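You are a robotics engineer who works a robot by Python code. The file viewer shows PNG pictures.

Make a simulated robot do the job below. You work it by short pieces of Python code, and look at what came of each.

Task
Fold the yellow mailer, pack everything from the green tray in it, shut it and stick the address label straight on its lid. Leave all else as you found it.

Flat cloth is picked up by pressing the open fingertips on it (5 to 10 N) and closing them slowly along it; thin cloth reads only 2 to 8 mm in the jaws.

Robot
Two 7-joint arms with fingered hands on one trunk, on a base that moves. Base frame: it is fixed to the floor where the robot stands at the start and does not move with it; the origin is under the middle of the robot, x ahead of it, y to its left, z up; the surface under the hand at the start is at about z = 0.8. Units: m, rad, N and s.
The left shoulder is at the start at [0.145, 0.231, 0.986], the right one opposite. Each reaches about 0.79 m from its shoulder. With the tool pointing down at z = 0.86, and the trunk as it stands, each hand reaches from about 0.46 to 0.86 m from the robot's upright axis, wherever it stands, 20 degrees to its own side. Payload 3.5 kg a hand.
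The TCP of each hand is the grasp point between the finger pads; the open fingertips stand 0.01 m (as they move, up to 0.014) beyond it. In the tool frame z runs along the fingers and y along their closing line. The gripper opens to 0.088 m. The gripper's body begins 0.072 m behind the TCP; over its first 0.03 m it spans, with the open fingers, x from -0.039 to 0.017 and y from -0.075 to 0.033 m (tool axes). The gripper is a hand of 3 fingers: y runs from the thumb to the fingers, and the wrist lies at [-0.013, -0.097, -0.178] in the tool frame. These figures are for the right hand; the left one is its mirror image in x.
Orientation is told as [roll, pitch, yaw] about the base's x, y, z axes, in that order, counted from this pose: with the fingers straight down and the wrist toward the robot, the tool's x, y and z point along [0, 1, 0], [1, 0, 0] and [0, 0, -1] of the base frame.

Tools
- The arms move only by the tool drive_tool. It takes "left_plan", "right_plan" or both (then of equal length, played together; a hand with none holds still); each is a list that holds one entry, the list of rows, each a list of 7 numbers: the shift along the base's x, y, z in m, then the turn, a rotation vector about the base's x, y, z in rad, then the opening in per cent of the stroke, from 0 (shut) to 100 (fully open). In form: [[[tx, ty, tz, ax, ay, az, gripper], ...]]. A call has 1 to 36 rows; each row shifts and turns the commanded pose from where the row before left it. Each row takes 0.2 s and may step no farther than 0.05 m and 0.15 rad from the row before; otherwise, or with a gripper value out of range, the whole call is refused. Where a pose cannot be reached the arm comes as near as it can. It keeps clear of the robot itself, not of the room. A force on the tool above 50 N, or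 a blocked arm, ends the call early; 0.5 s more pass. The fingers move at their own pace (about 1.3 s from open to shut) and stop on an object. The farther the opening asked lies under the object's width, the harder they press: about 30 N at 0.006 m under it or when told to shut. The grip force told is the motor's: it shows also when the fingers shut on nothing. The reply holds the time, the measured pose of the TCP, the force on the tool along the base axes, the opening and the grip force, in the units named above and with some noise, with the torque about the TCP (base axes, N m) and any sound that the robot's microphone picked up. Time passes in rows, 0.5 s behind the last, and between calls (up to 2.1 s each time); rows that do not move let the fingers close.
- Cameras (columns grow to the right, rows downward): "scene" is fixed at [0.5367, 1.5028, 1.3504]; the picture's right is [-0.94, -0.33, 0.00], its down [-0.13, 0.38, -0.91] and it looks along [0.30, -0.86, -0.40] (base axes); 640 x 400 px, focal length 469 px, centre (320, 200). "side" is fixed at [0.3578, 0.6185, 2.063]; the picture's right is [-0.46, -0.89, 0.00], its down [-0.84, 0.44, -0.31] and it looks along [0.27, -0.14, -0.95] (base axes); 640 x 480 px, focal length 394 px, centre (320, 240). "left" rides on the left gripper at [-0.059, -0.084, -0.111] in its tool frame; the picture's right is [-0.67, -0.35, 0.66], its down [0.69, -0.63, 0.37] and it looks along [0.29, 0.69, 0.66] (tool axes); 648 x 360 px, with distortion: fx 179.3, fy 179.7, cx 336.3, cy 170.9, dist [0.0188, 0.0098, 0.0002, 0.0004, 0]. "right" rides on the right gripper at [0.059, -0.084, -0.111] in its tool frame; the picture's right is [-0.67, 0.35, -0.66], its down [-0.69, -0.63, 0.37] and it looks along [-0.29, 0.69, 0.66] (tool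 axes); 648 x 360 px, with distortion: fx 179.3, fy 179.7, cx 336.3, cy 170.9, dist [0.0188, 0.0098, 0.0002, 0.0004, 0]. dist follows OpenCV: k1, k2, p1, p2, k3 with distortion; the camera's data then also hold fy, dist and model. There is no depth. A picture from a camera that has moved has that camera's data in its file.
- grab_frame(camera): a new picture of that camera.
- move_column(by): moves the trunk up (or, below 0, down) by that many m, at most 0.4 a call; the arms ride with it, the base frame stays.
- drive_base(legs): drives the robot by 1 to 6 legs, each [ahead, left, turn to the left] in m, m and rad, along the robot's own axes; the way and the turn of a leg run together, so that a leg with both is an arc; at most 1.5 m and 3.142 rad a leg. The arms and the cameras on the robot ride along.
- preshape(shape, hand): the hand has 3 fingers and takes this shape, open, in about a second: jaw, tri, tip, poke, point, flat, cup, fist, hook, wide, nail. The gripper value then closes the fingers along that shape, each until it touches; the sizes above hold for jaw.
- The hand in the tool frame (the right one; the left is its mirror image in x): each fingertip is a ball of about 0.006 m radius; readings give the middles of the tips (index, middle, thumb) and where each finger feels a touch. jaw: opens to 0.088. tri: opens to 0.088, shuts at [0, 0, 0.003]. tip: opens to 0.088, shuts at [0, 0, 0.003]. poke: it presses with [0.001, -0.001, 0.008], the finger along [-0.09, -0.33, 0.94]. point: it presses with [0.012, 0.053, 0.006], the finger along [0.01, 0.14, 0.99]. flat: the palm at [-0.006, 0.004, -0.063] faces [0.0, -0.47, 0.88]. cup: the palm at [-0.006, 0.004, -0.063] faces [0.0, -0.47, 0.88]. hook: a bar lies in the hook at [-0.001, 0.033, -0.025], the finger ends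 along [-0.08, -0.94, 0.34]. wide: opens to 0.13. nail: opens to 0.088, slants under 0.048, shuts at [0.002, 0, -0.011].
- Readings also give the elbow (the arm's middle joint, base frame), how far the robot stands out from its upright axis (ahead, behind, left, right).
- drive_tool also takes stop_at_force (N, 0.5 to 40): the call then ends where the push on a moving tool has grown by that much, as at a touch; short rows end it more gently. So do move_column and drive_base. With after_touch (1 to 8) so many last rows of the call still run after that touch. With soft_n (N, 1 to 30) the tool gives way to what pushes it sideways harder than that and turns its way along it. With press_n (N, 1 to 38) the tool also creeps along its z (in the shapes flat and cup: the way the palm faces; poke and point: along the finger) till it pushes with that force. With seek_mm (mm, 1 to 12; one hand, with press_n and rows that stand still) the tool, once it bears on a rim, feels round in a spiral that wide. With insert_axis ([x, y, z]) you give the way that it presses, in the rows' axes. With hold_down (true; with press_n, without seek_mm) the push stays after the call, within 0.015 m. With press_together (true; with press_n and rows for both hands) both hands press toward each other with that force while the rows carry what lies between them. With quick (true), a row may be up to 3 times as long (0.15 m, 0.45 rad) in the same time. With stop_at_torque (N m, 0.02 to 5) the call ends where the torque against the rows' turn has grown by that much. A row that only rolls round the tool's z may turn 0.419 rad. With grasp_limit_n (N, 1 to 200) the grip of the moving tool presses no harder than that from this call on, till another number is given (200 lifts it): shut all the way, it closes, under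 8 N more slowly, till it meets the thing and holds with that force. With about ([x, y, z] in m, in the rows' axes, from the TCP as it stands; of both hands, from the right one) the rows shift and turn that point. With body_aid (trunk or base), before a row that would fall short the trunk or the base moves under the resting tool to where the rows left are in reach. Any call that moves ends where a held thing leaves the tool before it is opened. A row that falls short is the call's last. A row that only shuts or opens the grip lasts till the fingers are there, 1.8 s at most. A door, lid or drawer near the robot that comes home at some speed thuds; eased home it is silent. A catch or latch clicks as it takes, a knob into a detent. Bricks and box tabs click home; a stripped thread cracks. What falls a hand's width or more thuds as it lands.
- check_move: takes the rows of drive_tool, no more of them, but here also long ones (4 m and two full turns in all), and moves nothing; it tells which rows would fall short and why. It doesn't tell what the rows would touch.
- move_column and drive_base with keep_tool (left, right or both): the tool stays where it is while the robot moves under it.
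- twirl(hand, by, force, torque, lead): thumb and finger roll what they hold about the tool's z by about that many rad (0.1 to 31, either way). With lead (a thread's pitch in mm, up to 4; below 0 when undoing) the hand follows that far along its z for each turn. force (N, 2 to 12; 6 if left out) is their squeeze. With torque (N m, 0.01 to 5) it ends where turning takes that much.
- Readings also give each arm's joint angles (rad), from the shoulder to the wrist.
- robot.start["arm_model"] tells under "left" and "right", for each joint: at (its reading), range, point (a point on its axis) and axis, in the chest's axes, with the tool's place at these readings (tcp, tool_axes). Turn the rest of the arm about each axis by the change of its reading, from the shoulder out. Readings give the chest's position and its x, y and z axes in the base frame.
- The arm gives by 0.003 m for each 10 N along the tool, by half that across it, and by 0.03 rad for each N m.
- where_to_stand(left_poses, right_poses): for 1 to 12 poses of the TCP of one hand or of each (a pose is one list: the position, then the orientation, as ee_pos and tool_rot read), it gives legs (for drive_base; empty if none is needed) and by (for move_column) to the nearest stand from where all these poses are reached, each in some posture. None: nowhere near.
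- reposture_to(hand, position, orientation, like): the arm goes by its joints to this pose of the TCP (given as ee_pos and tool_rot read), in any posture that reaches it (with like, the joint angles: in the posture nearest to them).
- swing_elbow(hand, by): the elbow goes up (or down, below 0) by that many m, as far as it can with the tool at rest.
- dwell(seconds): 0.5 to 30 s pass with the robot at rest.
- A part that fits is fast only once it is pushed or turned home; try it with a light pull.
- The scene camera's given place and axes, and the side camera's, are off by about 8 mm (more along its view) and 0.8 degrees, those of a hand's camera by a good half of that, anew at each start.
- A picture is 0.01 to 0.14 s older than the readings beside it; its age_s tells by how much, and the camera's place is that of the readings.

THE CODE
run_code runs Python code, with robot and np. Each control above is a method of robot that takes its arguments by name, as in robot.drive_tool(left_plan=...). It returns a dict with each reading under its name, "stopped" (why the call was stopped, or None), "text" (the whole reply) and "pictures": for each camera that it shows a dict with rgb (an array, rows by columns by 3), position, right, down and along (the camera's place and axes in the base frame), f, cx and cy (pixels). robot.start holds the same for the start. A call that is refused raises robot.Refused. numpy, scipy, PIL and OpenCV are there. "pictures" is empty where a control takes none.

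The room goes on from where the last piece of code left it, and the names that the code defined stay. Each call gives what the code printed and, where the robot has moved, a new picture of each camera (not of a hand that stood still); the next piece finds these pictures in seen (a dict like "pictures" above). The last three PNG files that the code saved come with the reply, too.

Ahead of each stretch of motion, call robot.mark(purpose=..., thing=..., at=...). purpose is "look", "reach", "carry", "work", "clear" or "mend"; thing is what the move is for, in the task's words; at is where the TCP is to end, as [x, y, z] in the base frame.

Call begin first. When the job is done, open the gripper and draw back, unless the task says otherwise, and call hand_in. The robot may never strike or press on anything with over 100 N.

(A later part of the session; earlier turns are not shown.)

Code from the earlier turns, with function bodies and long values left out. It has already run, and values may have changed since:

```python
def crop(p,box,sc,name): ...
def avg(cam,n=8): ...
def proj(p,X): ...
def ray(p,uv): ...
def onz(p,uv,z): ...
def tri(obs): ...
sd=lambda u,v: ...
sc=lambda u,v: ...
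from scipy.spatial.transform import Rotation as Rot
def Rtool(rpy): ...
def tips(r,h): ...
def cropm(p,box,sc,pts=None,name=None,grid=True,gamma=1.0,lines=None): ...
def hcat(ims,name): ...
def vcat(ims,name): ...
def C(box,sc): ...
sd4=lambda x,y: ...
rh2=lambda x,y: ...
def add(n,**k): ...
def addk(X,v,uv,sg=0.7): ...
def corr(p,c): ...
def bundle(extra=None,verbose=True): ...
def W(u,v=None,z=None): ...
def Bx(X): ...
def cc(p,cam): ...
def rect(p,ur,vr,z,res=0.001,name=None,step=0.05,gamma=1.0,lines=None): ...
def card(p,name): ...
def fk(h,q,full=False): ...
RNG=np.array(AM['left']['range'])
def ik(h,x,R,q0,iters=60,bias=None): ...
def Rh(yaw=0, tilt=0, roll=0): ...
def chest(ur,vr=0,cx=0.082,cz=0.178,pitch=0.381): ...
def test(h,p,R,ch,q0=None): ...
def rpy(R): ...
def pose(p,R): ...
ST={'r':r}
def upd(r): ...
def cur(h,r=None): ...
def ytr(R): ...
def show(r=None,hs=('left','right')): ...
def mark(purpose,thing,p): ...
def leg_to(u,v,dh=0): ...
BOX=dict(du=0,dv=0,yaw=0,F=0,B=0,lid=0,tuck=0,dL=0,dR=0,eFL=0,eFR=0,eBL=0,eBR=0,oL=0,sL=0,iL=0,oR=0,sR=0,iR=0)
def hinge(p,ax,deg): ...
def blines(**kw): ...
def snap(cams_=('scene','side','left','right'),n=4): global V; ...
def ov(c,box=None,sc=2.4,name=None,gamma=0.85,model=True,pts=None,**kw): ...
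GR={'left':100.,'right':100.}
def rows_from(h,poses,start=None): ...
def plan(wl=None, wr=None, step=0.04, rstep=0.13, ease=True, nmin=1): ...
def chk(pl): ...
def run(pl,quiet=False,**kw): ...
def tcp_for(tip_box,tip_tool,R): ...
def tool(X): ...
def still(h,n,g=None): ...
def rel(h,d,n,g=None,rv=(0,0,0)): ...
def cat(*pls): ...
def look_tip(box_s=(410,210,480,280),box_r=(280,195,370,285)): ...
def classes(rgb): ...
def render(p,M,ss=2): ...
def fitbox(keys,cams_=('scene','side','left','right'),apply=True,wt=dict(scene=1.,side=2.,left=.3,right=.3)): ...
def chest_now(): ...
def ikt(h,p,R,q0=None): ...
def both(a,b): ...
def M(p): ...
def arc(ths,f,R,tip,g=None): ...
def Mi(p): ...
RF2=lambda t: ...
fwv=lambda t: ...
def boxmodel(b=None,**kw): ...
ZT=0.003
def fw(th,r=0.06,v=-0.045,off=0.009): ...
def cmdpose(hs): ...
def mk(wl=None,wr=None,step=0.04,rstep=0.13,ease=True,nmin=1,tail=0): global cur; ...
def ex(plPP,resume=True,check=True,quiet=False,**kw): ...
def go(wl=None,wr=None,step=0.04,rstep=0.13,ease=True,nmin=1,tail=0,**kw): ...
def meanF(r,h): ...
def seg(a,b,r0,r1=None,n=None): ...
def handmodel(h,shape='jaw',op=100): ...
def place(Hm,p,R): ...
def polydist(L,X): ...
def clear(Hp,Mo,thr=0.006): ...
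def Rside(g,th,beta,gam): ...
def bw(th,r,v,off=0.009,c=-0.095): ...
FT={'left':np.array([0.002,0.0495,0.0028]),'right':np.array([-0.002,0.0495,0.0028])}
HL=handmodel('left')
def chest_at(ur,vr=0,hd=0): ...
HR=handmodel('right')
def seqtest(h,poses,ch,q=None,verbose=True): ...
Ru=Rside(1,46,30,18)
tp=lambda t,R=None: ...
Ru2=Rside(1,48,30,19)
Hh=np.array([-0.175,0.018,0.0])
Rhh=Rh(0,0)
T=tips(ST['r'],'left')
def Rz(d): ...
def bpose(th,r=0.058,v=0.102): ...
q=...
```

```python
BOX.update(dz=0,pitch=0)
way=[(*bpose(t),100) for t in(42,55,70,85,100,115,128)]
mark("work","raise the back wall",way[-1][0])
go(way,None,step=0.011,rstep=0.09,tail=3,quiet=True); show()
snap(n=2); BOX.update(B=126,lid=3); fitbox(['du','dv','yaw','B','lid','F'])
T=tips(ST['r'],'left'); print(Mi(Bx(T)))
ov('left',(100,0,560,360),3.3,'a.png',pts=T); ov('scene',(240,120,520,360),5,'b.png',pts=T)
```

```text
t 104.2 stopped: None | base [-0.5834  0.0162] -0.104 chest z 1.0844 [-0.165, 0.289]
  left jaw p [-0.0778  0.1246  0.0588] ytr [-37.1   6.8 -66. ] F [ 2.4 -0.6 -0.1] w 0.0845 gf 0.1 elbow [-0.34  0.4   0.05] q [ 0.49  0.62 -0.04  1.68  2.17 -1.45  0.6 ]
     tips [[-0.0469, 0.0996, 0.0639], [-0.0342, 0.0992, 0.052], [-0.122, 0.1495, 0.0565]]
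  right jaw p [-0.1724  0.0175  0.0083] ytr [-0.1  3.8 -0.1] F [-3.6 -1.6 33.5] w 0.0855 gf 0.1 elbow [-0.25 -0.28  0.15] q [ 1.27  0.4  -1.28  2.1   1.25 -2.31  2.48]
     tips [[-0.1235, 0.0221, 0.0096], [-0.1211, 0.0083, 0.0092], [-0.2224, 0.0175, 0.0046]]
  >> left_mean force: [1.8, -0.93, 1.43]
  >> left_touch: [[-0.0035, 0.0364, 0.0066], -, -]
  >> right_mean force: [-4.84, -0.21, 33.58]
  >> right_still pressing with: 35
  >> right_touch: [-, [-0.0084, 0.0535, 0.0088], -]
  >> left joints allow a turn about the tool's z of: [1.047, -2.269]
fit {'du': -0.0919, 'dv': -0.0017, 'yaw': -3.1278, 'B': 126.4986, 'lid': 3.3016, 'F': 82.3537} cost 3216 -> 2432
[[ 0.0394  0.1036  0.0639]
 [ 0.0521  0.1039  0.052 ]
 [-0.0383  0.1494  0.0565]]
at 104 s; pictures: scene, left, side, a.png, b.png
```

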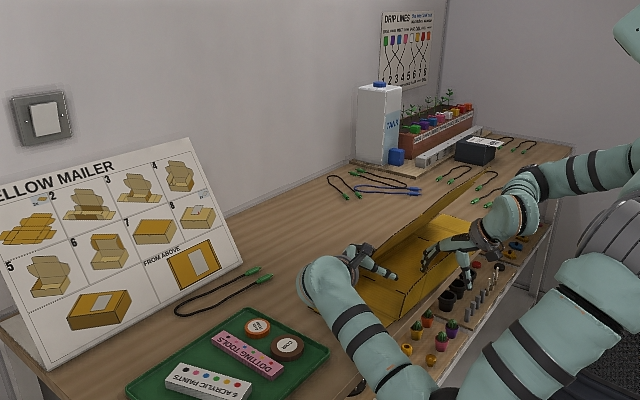

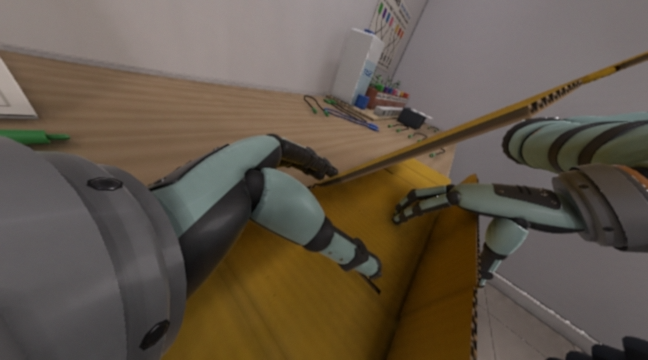

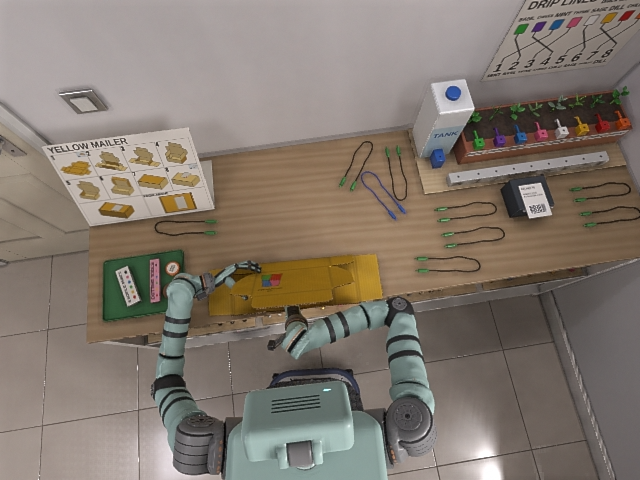

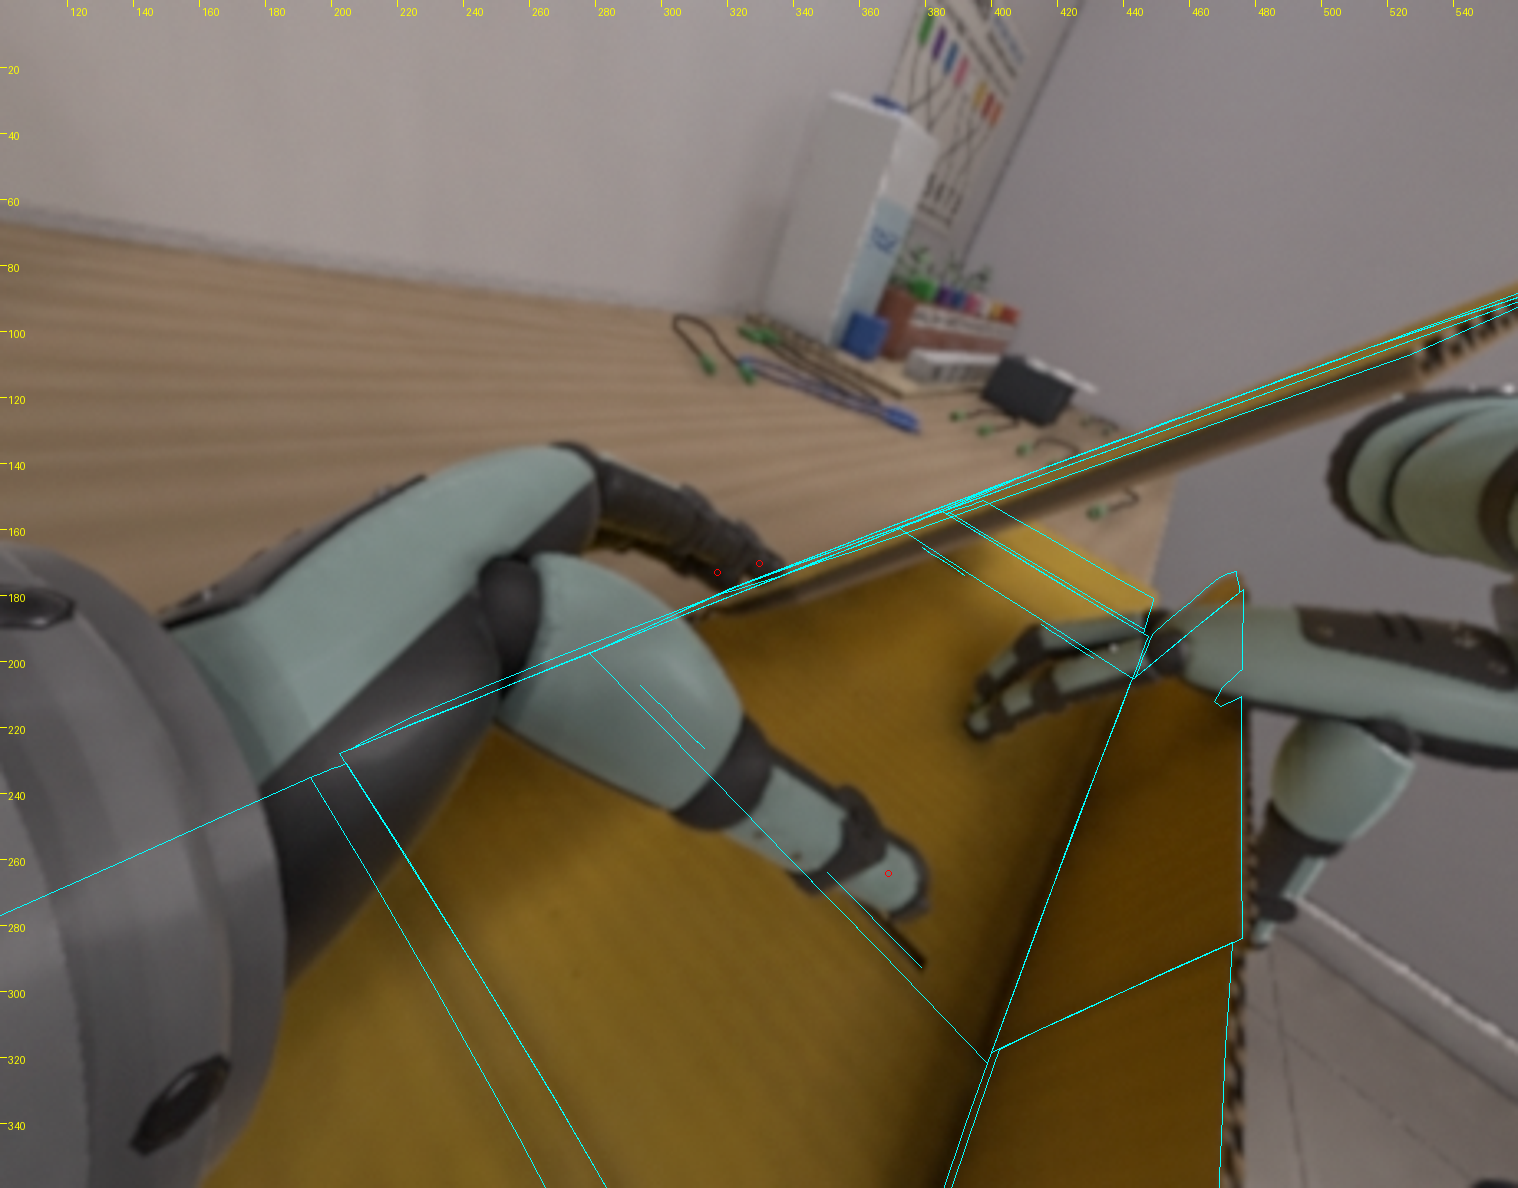

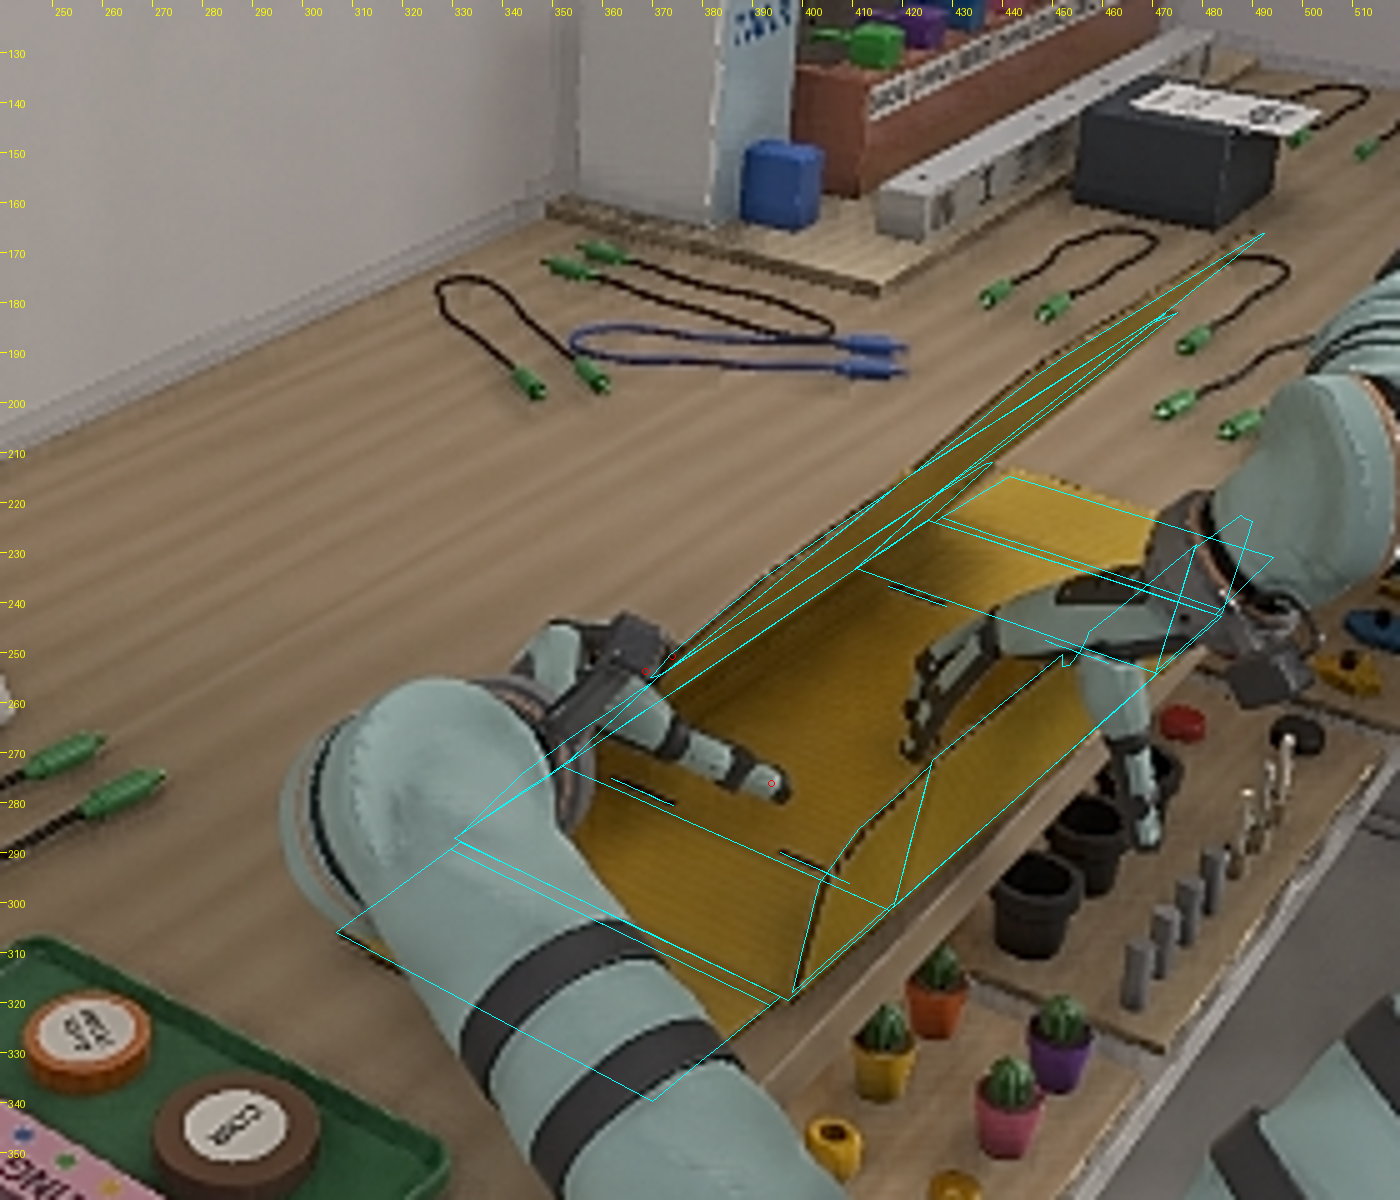

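```python
mark("work","crease the back wall",bpose(139)[0])
go([(*bpose(t),100) for t in(134,139)],None,step=0.005,tail=3,quiet=True); show()
snap(n=2); BOX.update(B=137,lid=3); fitbox(['B','lid'])
r=upd(robot.dwell(seconds=12)); print(meanF(r,'left'),meanF(r,'right'))
ov('left',(100,0,560,360),3.3,'a.png'); ov('scene',(240,120,520,360),5,'b.png')
```

```text
t 105.6 stopped: None | base [-0.5834  0.0162] -0.104 chest z 1.0845 [-0.165, 0.289]
  left jaw p [-0.087   0.1251  0.0514] ytr [-41.1  10.7 -64.5] F [2.3 0.4 1.4] w 0.0854 gf 0.1 elbow [-0.35  0.4   0.04] q [ 0.46  0.61 -0.02  1.7   2.15 -1.44  0.55]
     tips [[-0.0565, 0.0996, 0.0571], [-0.043, 0.0989, 0.0457], [-0.131, 0.1504, 0.0475]]
  right jaw p [-0.1718  0.0174  0.008 ] ytr [0. 4. 0.] F [-3.1 -1.2 34. ] w 0.0852 gf 0.0 elbow [-0.25 -0.28  0.15] q [ 1.27  0.4  -1.28  2.1   1.24 -2.31  2.47]
     tips [[-0.1228, 0.0221, 0.0094], [-0.122, 0.0081, 0.0084], [-0.2217, 0.0173, 0.0042]]
  >> left_mean force: [2.12, -0.46, 1.79]
  >> left_touch: [[-0.0038, 0.0365, 0.0059], [0.0118, 0.0478, 0.0072], -]
  >> right_mean force: [-3.15, -0.53, 33.13]
  >> right_still pressing with: 35
  >> right_touch: [-, [-0.0077, 0.053, 0.009], -]
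  >> left joints allow a turn about the tool's z of: [1.047, -2.269]
fit {'B': 136.4465, 'lid': -1.2713} cost 5083 -> 2837
[1.9576 0.1661 1.44  ] [-2.8816 -1.0635 34.86  ]
at 118 s; pictures: scene, left, side, a.png, b.png
```

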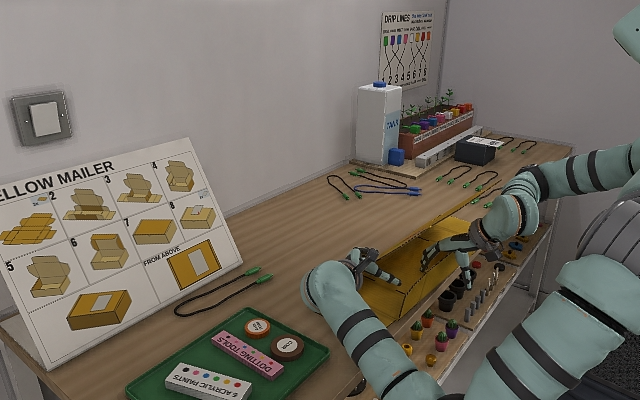

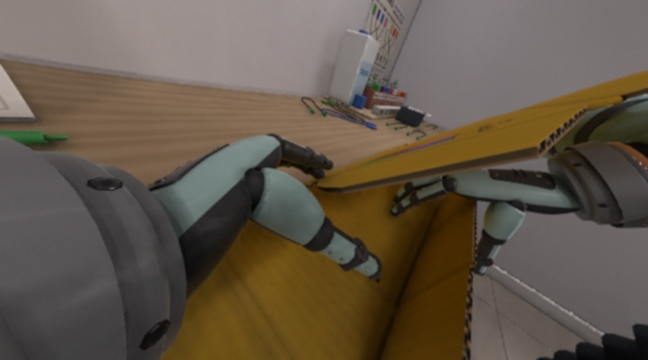

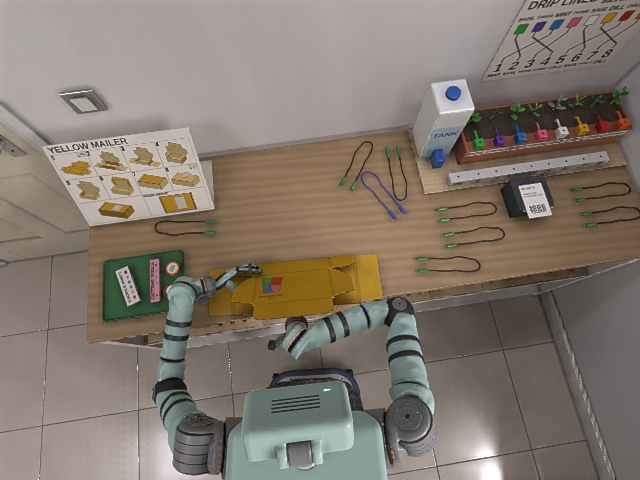

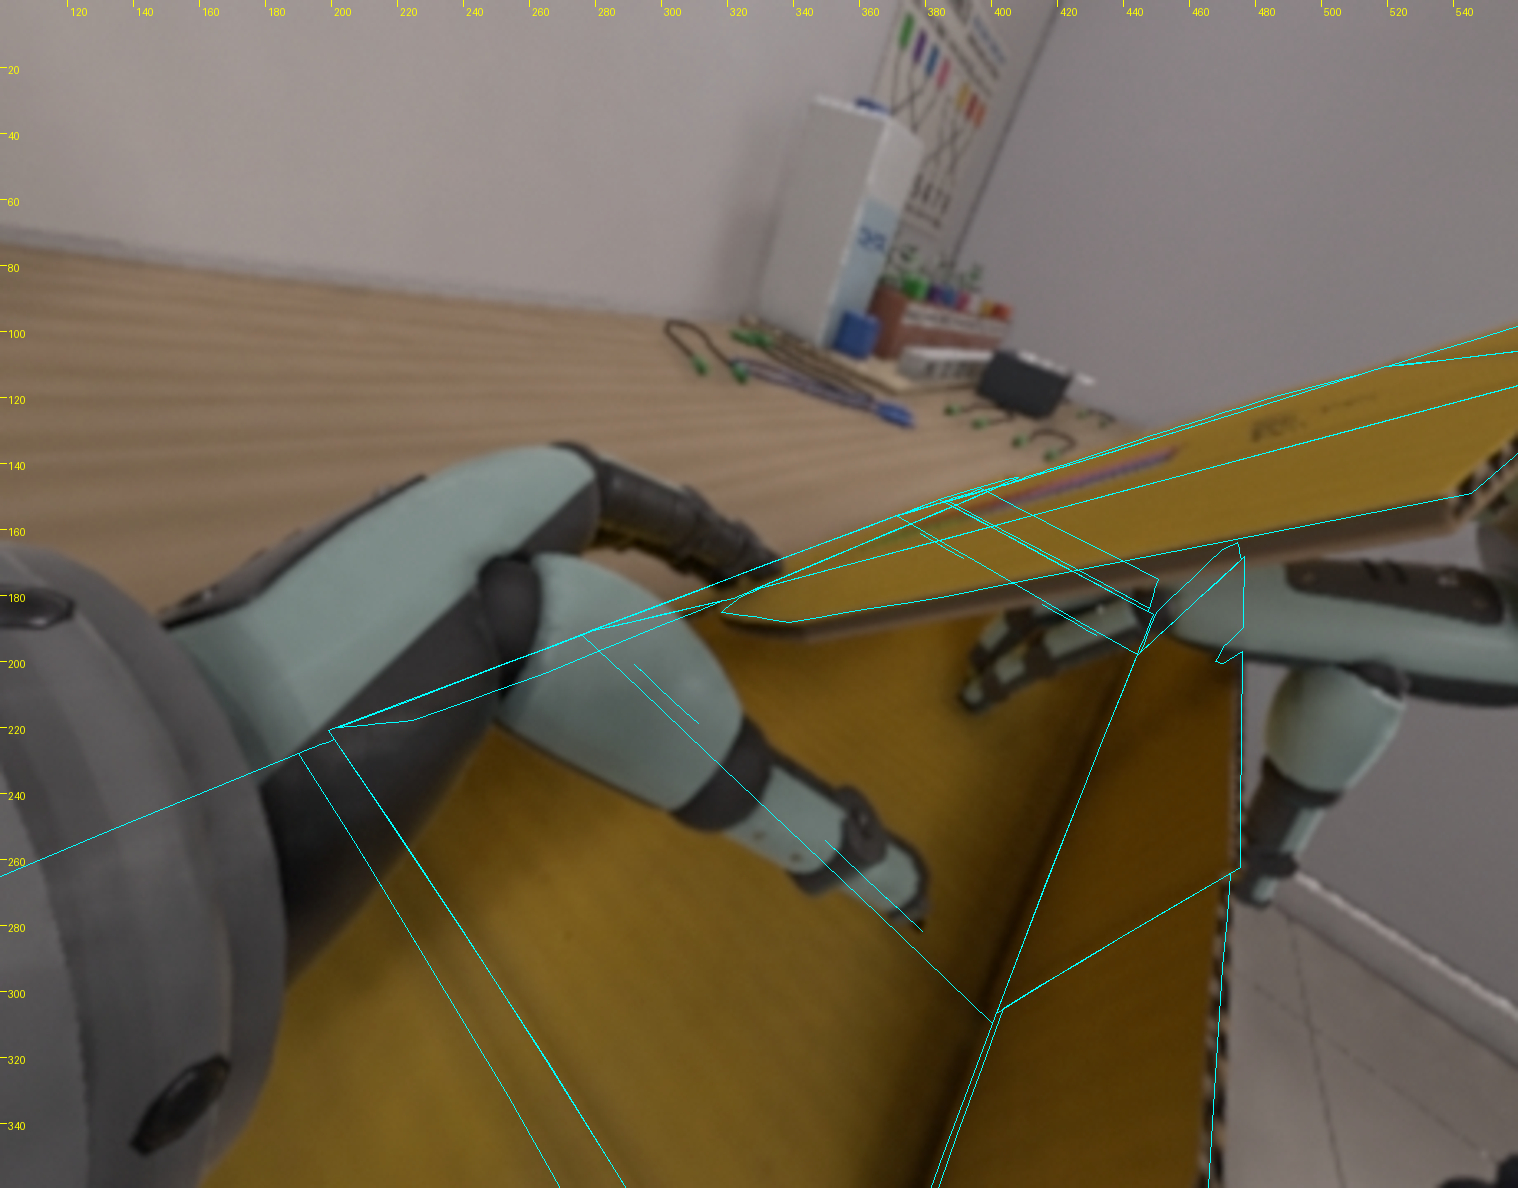

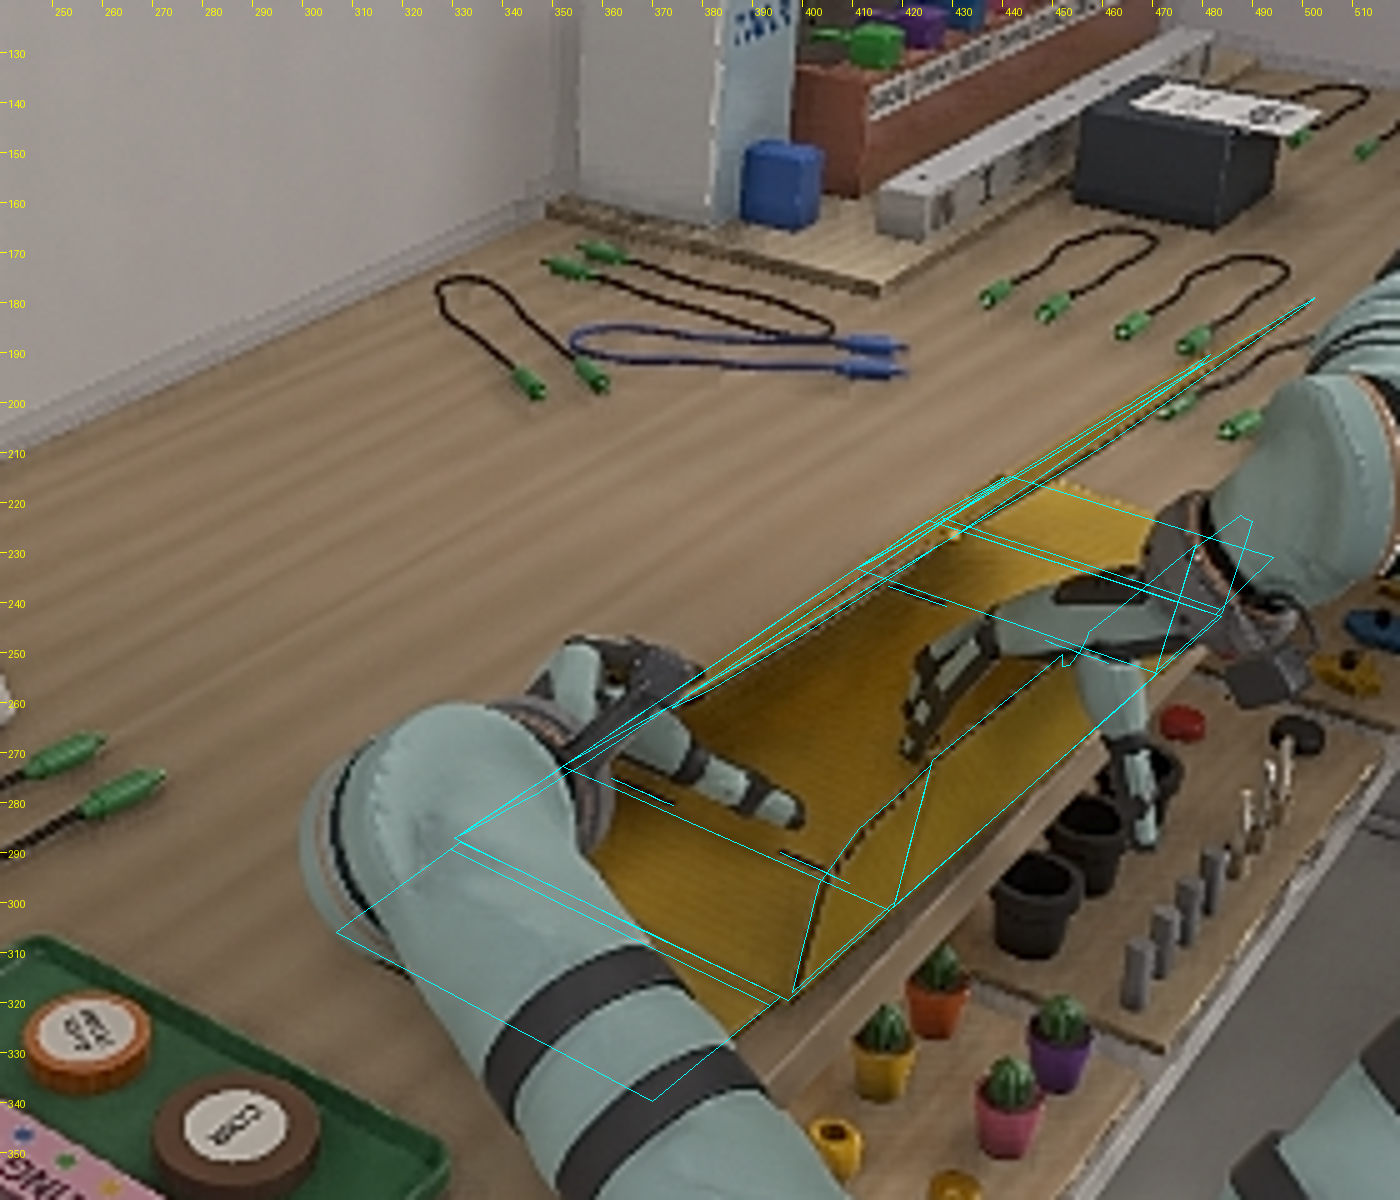

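```python
import inspect
snap()
ov('scene',None,1.8,'a.png'); ov('side',(150,100,500,400),3,'b.png')
```

```text
at 118 s; pictures: a.png, b.png
```

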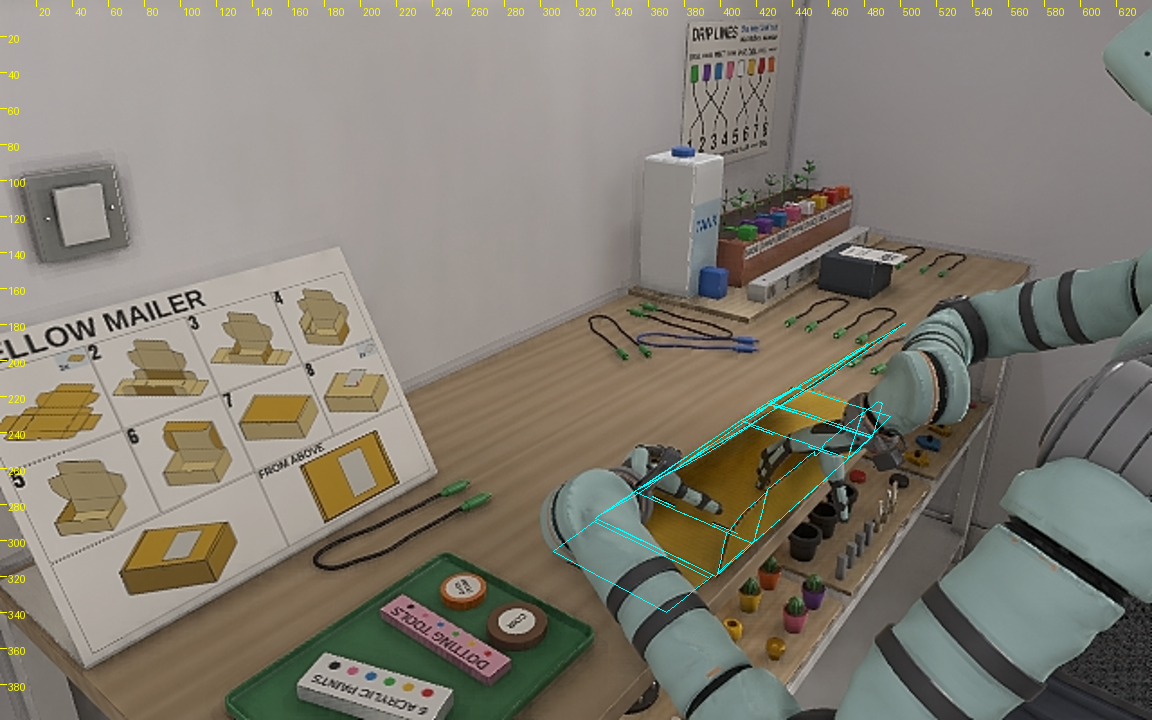

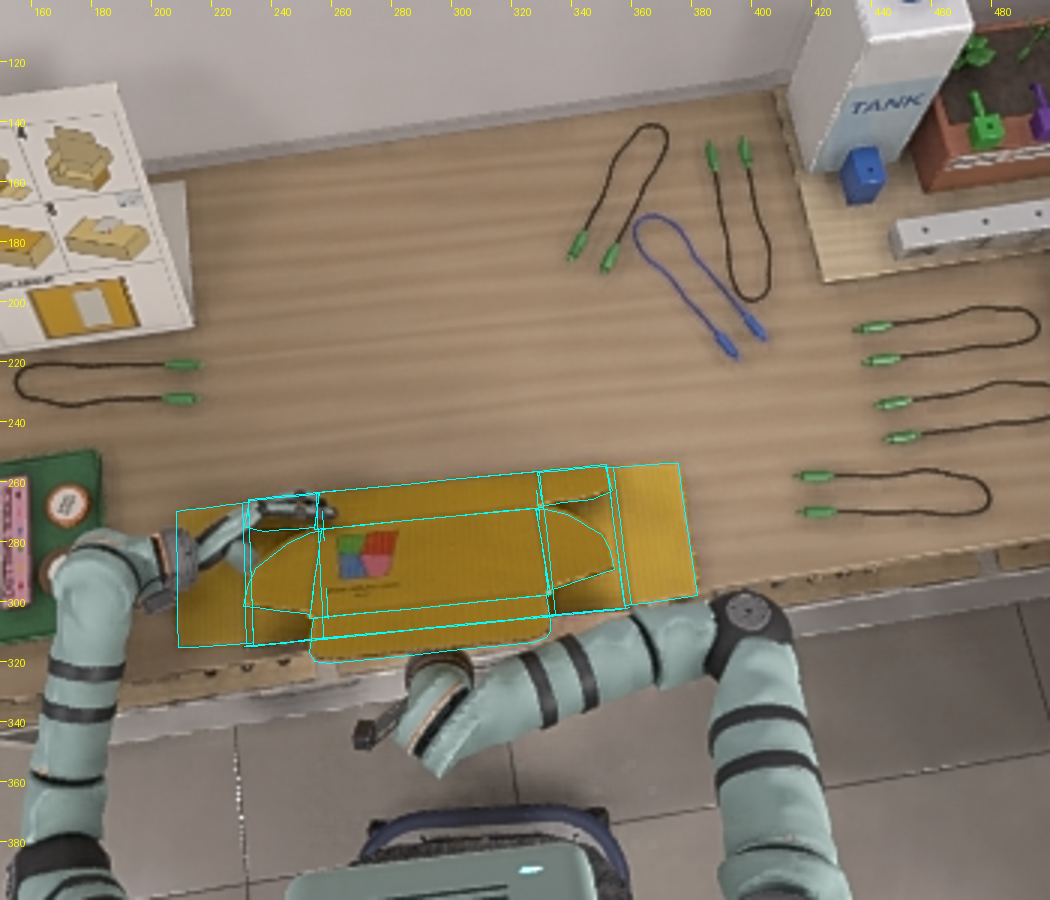

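```python
print(FT, GR)
wl=[(*bpose(125),100),(*bpose(110),100),(*bpose(95),100),(*bpose(82,0.055,0.106),100),(*bpose(72,0.048,0.135),100)]
mark('work','mailer back wall',wl[-1][0])
r=go(wl=wl,step=0.012,rstep=0.09)
snap(); fitbox(['du','dv','yaw','F','B','lid'])
ov('scene',(260,130,540,380),4,'a.png'); ov('side',(180,200,420,350),4,'b.png')
```

```text
{'left': array([0.002 , 0.0495, 0.0028]), 'right': array([-0.002 ,  0.0495,  0.0028])} {'left': 100.0, 'right': 100.0}
t 120.8 stopped: None | base [-0.5834  0.0162] -0.104 chest z 1.0851 [-0.165, 0.289]
  left jaw p [-0.0175  0.1537  0.0688] ytr [ 36.3 -73.  -63.7] F [-0.9 -0.2  0.5] w 0.0878 gf 0.1 elbow [-0.27  0.4   0.11] q [ 0.81  0.74 -0.24  1.18  2.51 -1.72  0.99]
     tips [[0.0194, 0.1244, 0.0519], [0.015, 0.1286, 0.04], [-0.0558, 0.1789, 0.0908]]
  >> right_still pressing with: 35
  >> right_touch: [-, [-0.0075, 0.0513, 0.0101], -]
  >> left joints allow a turn about the tool's z of: [1.047, -1.222]
fit {'du': -0.09, 'dv': -0.0003, 'yaw': -2.8979, 'F': 106.3873, 'B': 76.6488, 'lid': -3.2222} cost 11396 -> 2451
at 121 s; pictures: scene, left, side, a.png, b.png
```

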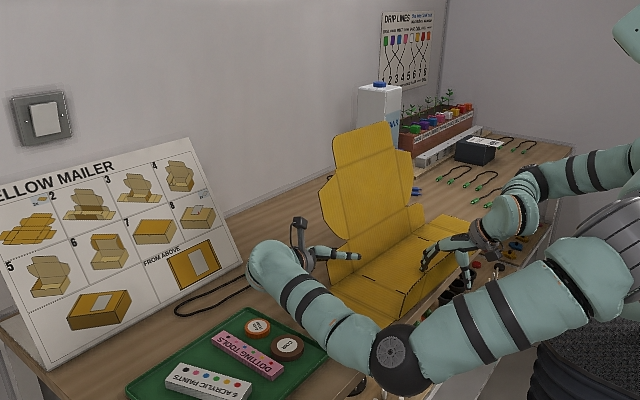

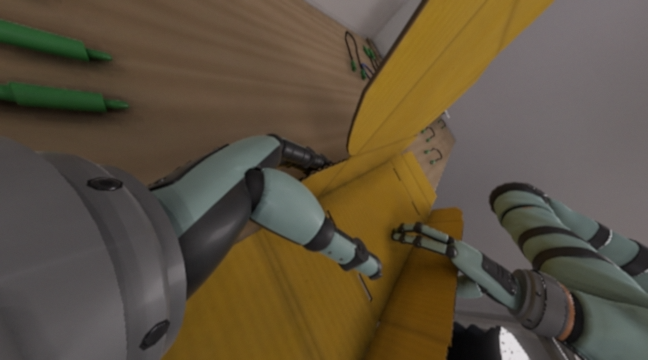

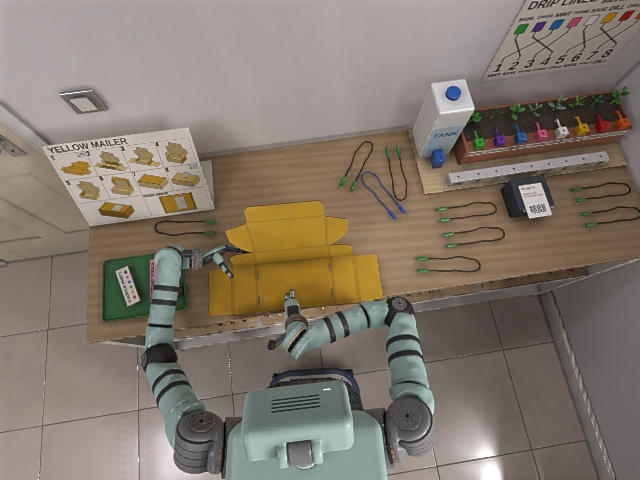

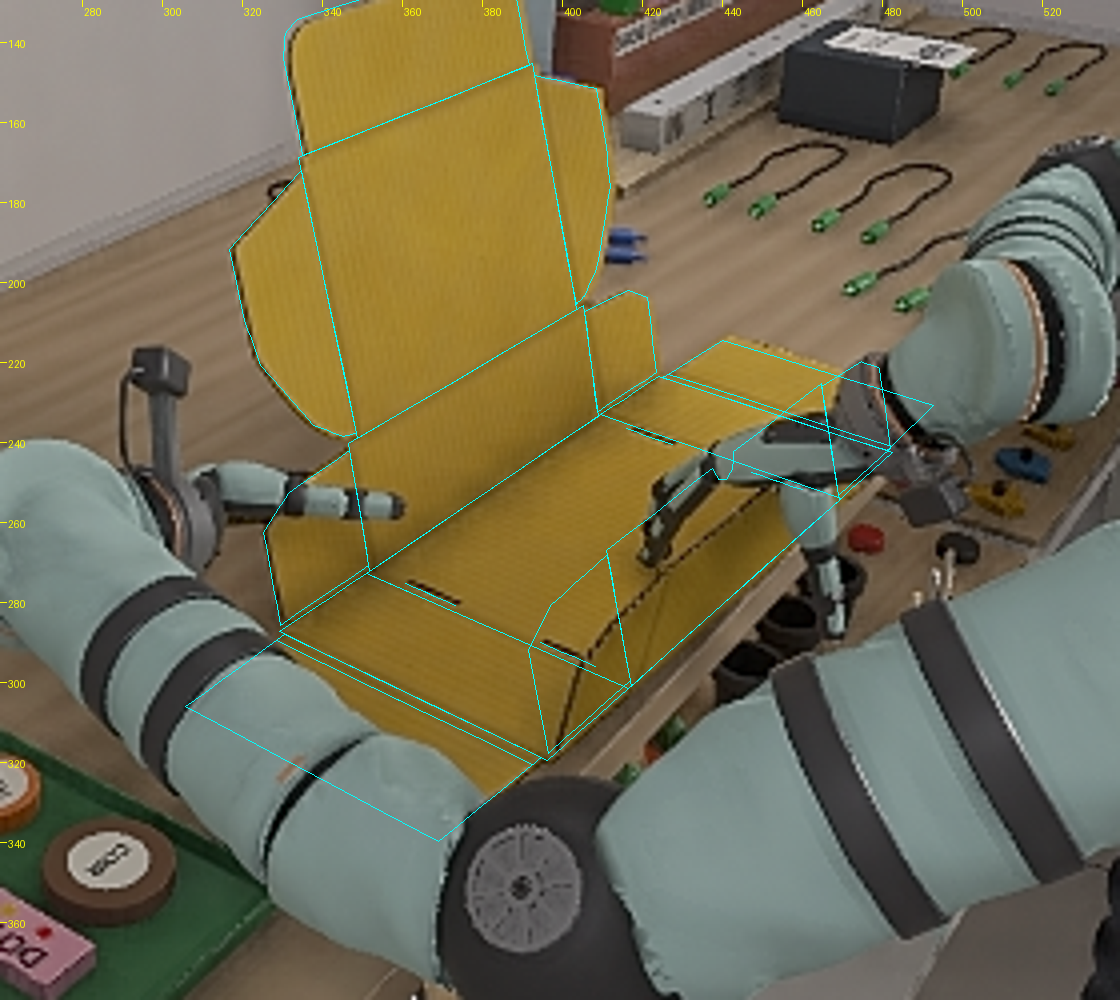

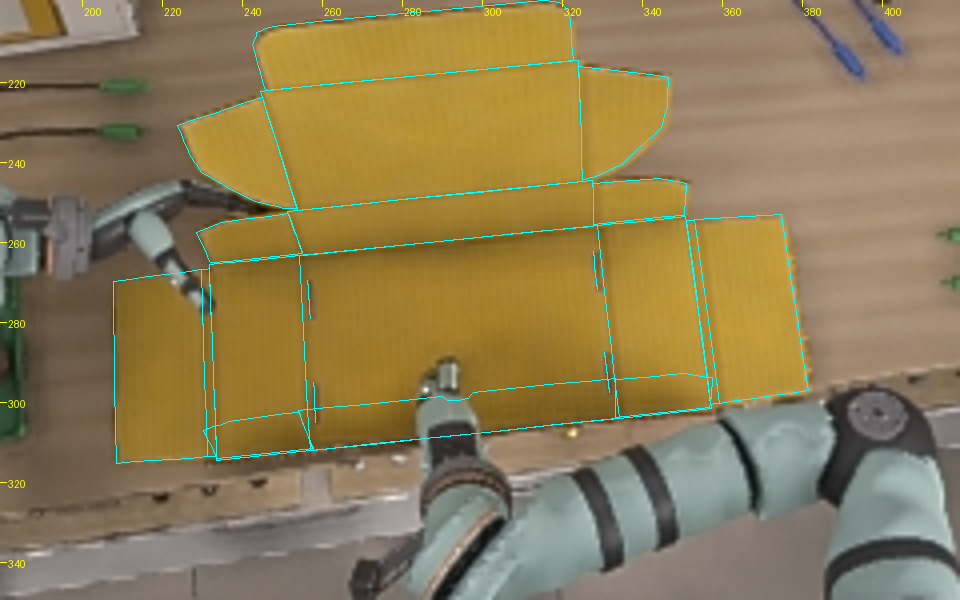

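```python
BOX['F']=83; BOX['du']=-0.091; BOX['dv']=-0.001
print(RNG)
def frames(b=None,**kw):
    b=dict(BOX if b is None else b); b.update(kw); zh=ZT; F={}
    M0=hinge((0,0,0),(0,0,1),b['yaw']); M0[:3,3]+=[b['du'],b['dv'],b.get('dz',0)]; F['base']=M0
    F['F']=M0@hinge((-.0795,0,zh),(0,1,0),b['F']); F['B']=M0@hinge((.0795,0,zh),(0,-1,0),b['B'])
    F['lid']=F['B']@hinge((.153,0,zh),(0,-1,0),b['lid']); F['tuck']=F['lid']@hinge((.307,0,zh),(0,-1,0),b['tuck'])
    for S,g in(('L',1),('R',-1)):
        F['d'+S]=F['lid']@hinge((0,g*.1115,zh),(g,0,0),b['d'+S])
        for E in 'FB': F['e'+E+S]=F[E]@hinge((0,g*.1195,zh),(g,0,0),b['e'+E+S])
        F['o'+S]=M0@hinge((0,g*.1225,zh),(g,0,0),b['o'+S]); F['s'+S]=F['o'+S]@hinge((0,g*.196,zh),(g,0,0),b['s'+S]); F['i'+S]=F['s'+S]@hinge((0,g*.203,zh),(g,0,0),b['i'+S])
    return F
def onp(name,u,v,off=0.009,**kw): return (frames(**kw)[name]@np.array([u,v,ZT-off,1]))[:3]
def earpt(E,S,al,r=0.05,h=0.028,off=0.009,**kw):
    k=-1 if E=='F' else 1; g=1 if S=='L' else -1
    return onp('e'+E+S,k*(0.0795+h),g*(0.1195+r),off,**{'e'+E+S:al},**kw)
def ftip(h,op): return np.array([FT[h][0],0.006+0.0435*op/100,0.0028])
def Rhs(g,az,beta=30,gam=20): return Rz(BOX['yaw']+g*az)@Rside(g,90,beta,gam)
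def report(h,poses,q=None,ch=None,shape='jaw',other=None):
    q=ST['r'][h+'_joint angles'] if q is None else q; ch=ch or chest_now()
    for nm,p,R,op,kw in poses:
        q,e,pts=test(h,p,R,ch,q); m=np.minimum(q-RNG[:,0],RNG[:,1]-q)
        Hp=place(handmodel(h,shape,op),p,R); c=clear(Hp,boxmodel(**kw),0.004)
        s=''
        if other is not None:
            A=np.vstack(list(Hp.values())); B_=np.vstack(list(other.values())); s=' hands %d'%(1000*(np.linalg.norm(A[:,None,:3]-B_[None,:,:3],axis=2)-A[:,None,3]-B_[None,:,3]).min())
        print(nm,'p',np.round(p,3),'e',round(e,3),q.round(2),'elb',pts[3].round(2),'m',m.min().round(2),c,s)
    return q
oth=place(handmodel('right','jaw',100),*cur('right'))
P=[]
for al,B in((0,77),(30,86),(60,86),(90,78),(115,72),(135,70)):
    R=Rhs(1,0); P.append(('B%d'%al,tcp_for(earpt('B','L',al,B=B),FT['left'],R),R,100,dict(eBL=al,B=B)))
R=Rhs(1,15); P.append(('out',tcp_for(M((0.0,0.19,0.036)),FT['left'],R),R,100,dict(eBL=70)))
R=Rhs(1,30); P.append(('out2',tcp_for(M((-0.08,0.215,0.036)),FT['left'],R),R,100,dict(eBL=70)))
for al,Fa,az in((-15,83,40),(0,83,40),(30,90,35),(60,90,25),(90,83,10),(115,78,0),(135,75,0)):
    R=Rhs(1,az); P.append(('F%d'%al,tcp_for(earpt('F','L',al,F=Fa),FT['left'],R),R,100,dict(eBL=70,eFL=max(al,0),F=Fa)))
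q=report('left',P,other=oth)
```

```text
[[-1.1519  2.9671]
 [-0.4014  2.5656]
 [-2.5656  2.5656]
 [ 0.0349  2.5133]
 [-2.8623  2.8623]
 [-2.8623  2.8623]
 [-3.002   3.002 ]]
B0 p [-0.028  0.19   0.039] e 0.0 [ 0.66  0.73 -0.09  1.24  2.43 -1.68  0.65] elb [-0.3   0.41  0.09] m 0.44 {'index-eBL': 0, 'middle-eBL': 3, 'middle-table': 16}  hands 179
B30 p [-0.058  0.19   0.043] e 0.0 [ 0.55  0.75 -0.06  1.42  2.42 -1.63  0.69] elb [-0.33  0.42  0.08] m 0.45 {'index-eBL': 1, 'middle-eBL': 3}  hands 159
B60 p [-0.081  0.176  0.045] e 0.0 [ 0.49  0.75 -0.06  1.55  2.37 -1.57  0.73] elb [-0.35  0.43  0.07] m 0.49 {'index-eBL': 0, 'middle-eBL': 4}  hands 135
B90 p [-0.088  0.152  0.052] e 0.0 [ 0.48  0.73 -0.08  1.63  2.31 -1.51  0.77] elb [-0.35  0.42  0.06] m 0.55 {'index-eBL': 0, 'middle-eBL': 4}  hands 111
B115 p [-0.084  0.13   0.056] e 0.0 [ 0.51  0.7  -0.11  1.64  2.26 -1.47  0.8 ] elb [-0.34  0.41  0.06] m 0.61 {'index-eBL': 1, 'middle-eBL': 3}  hands 98
B135 p [-0.077  0.114  0.055] e 0.0 [ 0.55  0.67 -0.14  1.62  2.22 -1.46  0.81] elb [-0.33  0.4   0.06] m 0.64 {'index-eBL': 1, 'middle-eBL': 2}  hands 94
out p [-0.127  0.204  0.047] e 0.0 [ 0.14  0.77  0.11  1.9   2.18 -1.28  0.79] elb [-0.44  0.46  0.06] m 0.62 {}  hands 153
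out2 p [-0.208  0.221  0.047] e 0.0 [-0.3   0.67  0.28  2.27  1.95 -1.03  0.84] elb [-0.57  0.45  0.07] m 0.24 {}  hands 133
F-15 p [-0.235  0.164  0.039] e 0.0 [-0.41  0.47  0.1   2.49  1.41 -0.88  1.07] elb [-0.62  0.4   0.05] m 0.02 {}  hands 82
F0 p [-0.222  0.168  0.041] e 0.0 [-0.36  0.49  0.12  2.47  1.42 -0.89  1.1 ] elb [-0.61  0.4   0.05] m 0.05 {'index-eFL': -4, 'middle-eFL': 4}  hands 83
F30 p [-0.193  0.168  0.042] e 0.0 [-0.22  0.59  0.11  2.36  1.54 -0.92  1.08] elb [-0.56  0.43  0.04] m 0.15 {'index-eFL': 0, 'middle-eFL': 4}  hands 89
F60 p [-0.172  0.161  0.042] e 0.0 [-0.06  0.71  0.06  2.21  1.78 -0.98  0.96] elb [-0.5   0.45  0.05] m 0.3 {'index-eFL': 0, 'middle-eFL': 4}  hands 97
F90 p [-0.162  0.149  0.048] e 0.0 [ 0.14  0.81 -0.04  2.04  2.1  -1.14  0.81] elb [-0.44  0.46  0.06] m 0.48 {'index-eFL': 0, 'middle-eFL': 4}  hands 87
F115 p [-0.163  0.134  0.052] e 0.0 [ 0.27  0.83 -0.13  1.95  2.24 -1.28  0.77] elb [-0.4   0.46  0.07] m 0.57 {'index-eFL': 1, 'middle-eFL': 3}  hands 65
F135 p [-0.173  0.119  0.052] e 0.0 [ 0.27  0.81 -0.15  2.    2.18 -1.24  0.8 ] elb [-0.4   0.45  0.06] m 0.52 {'index-eFL': 2, 'middle-eFL': 2}  hands 49
at 121 s; pictures: none, as the robot has not moved
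```

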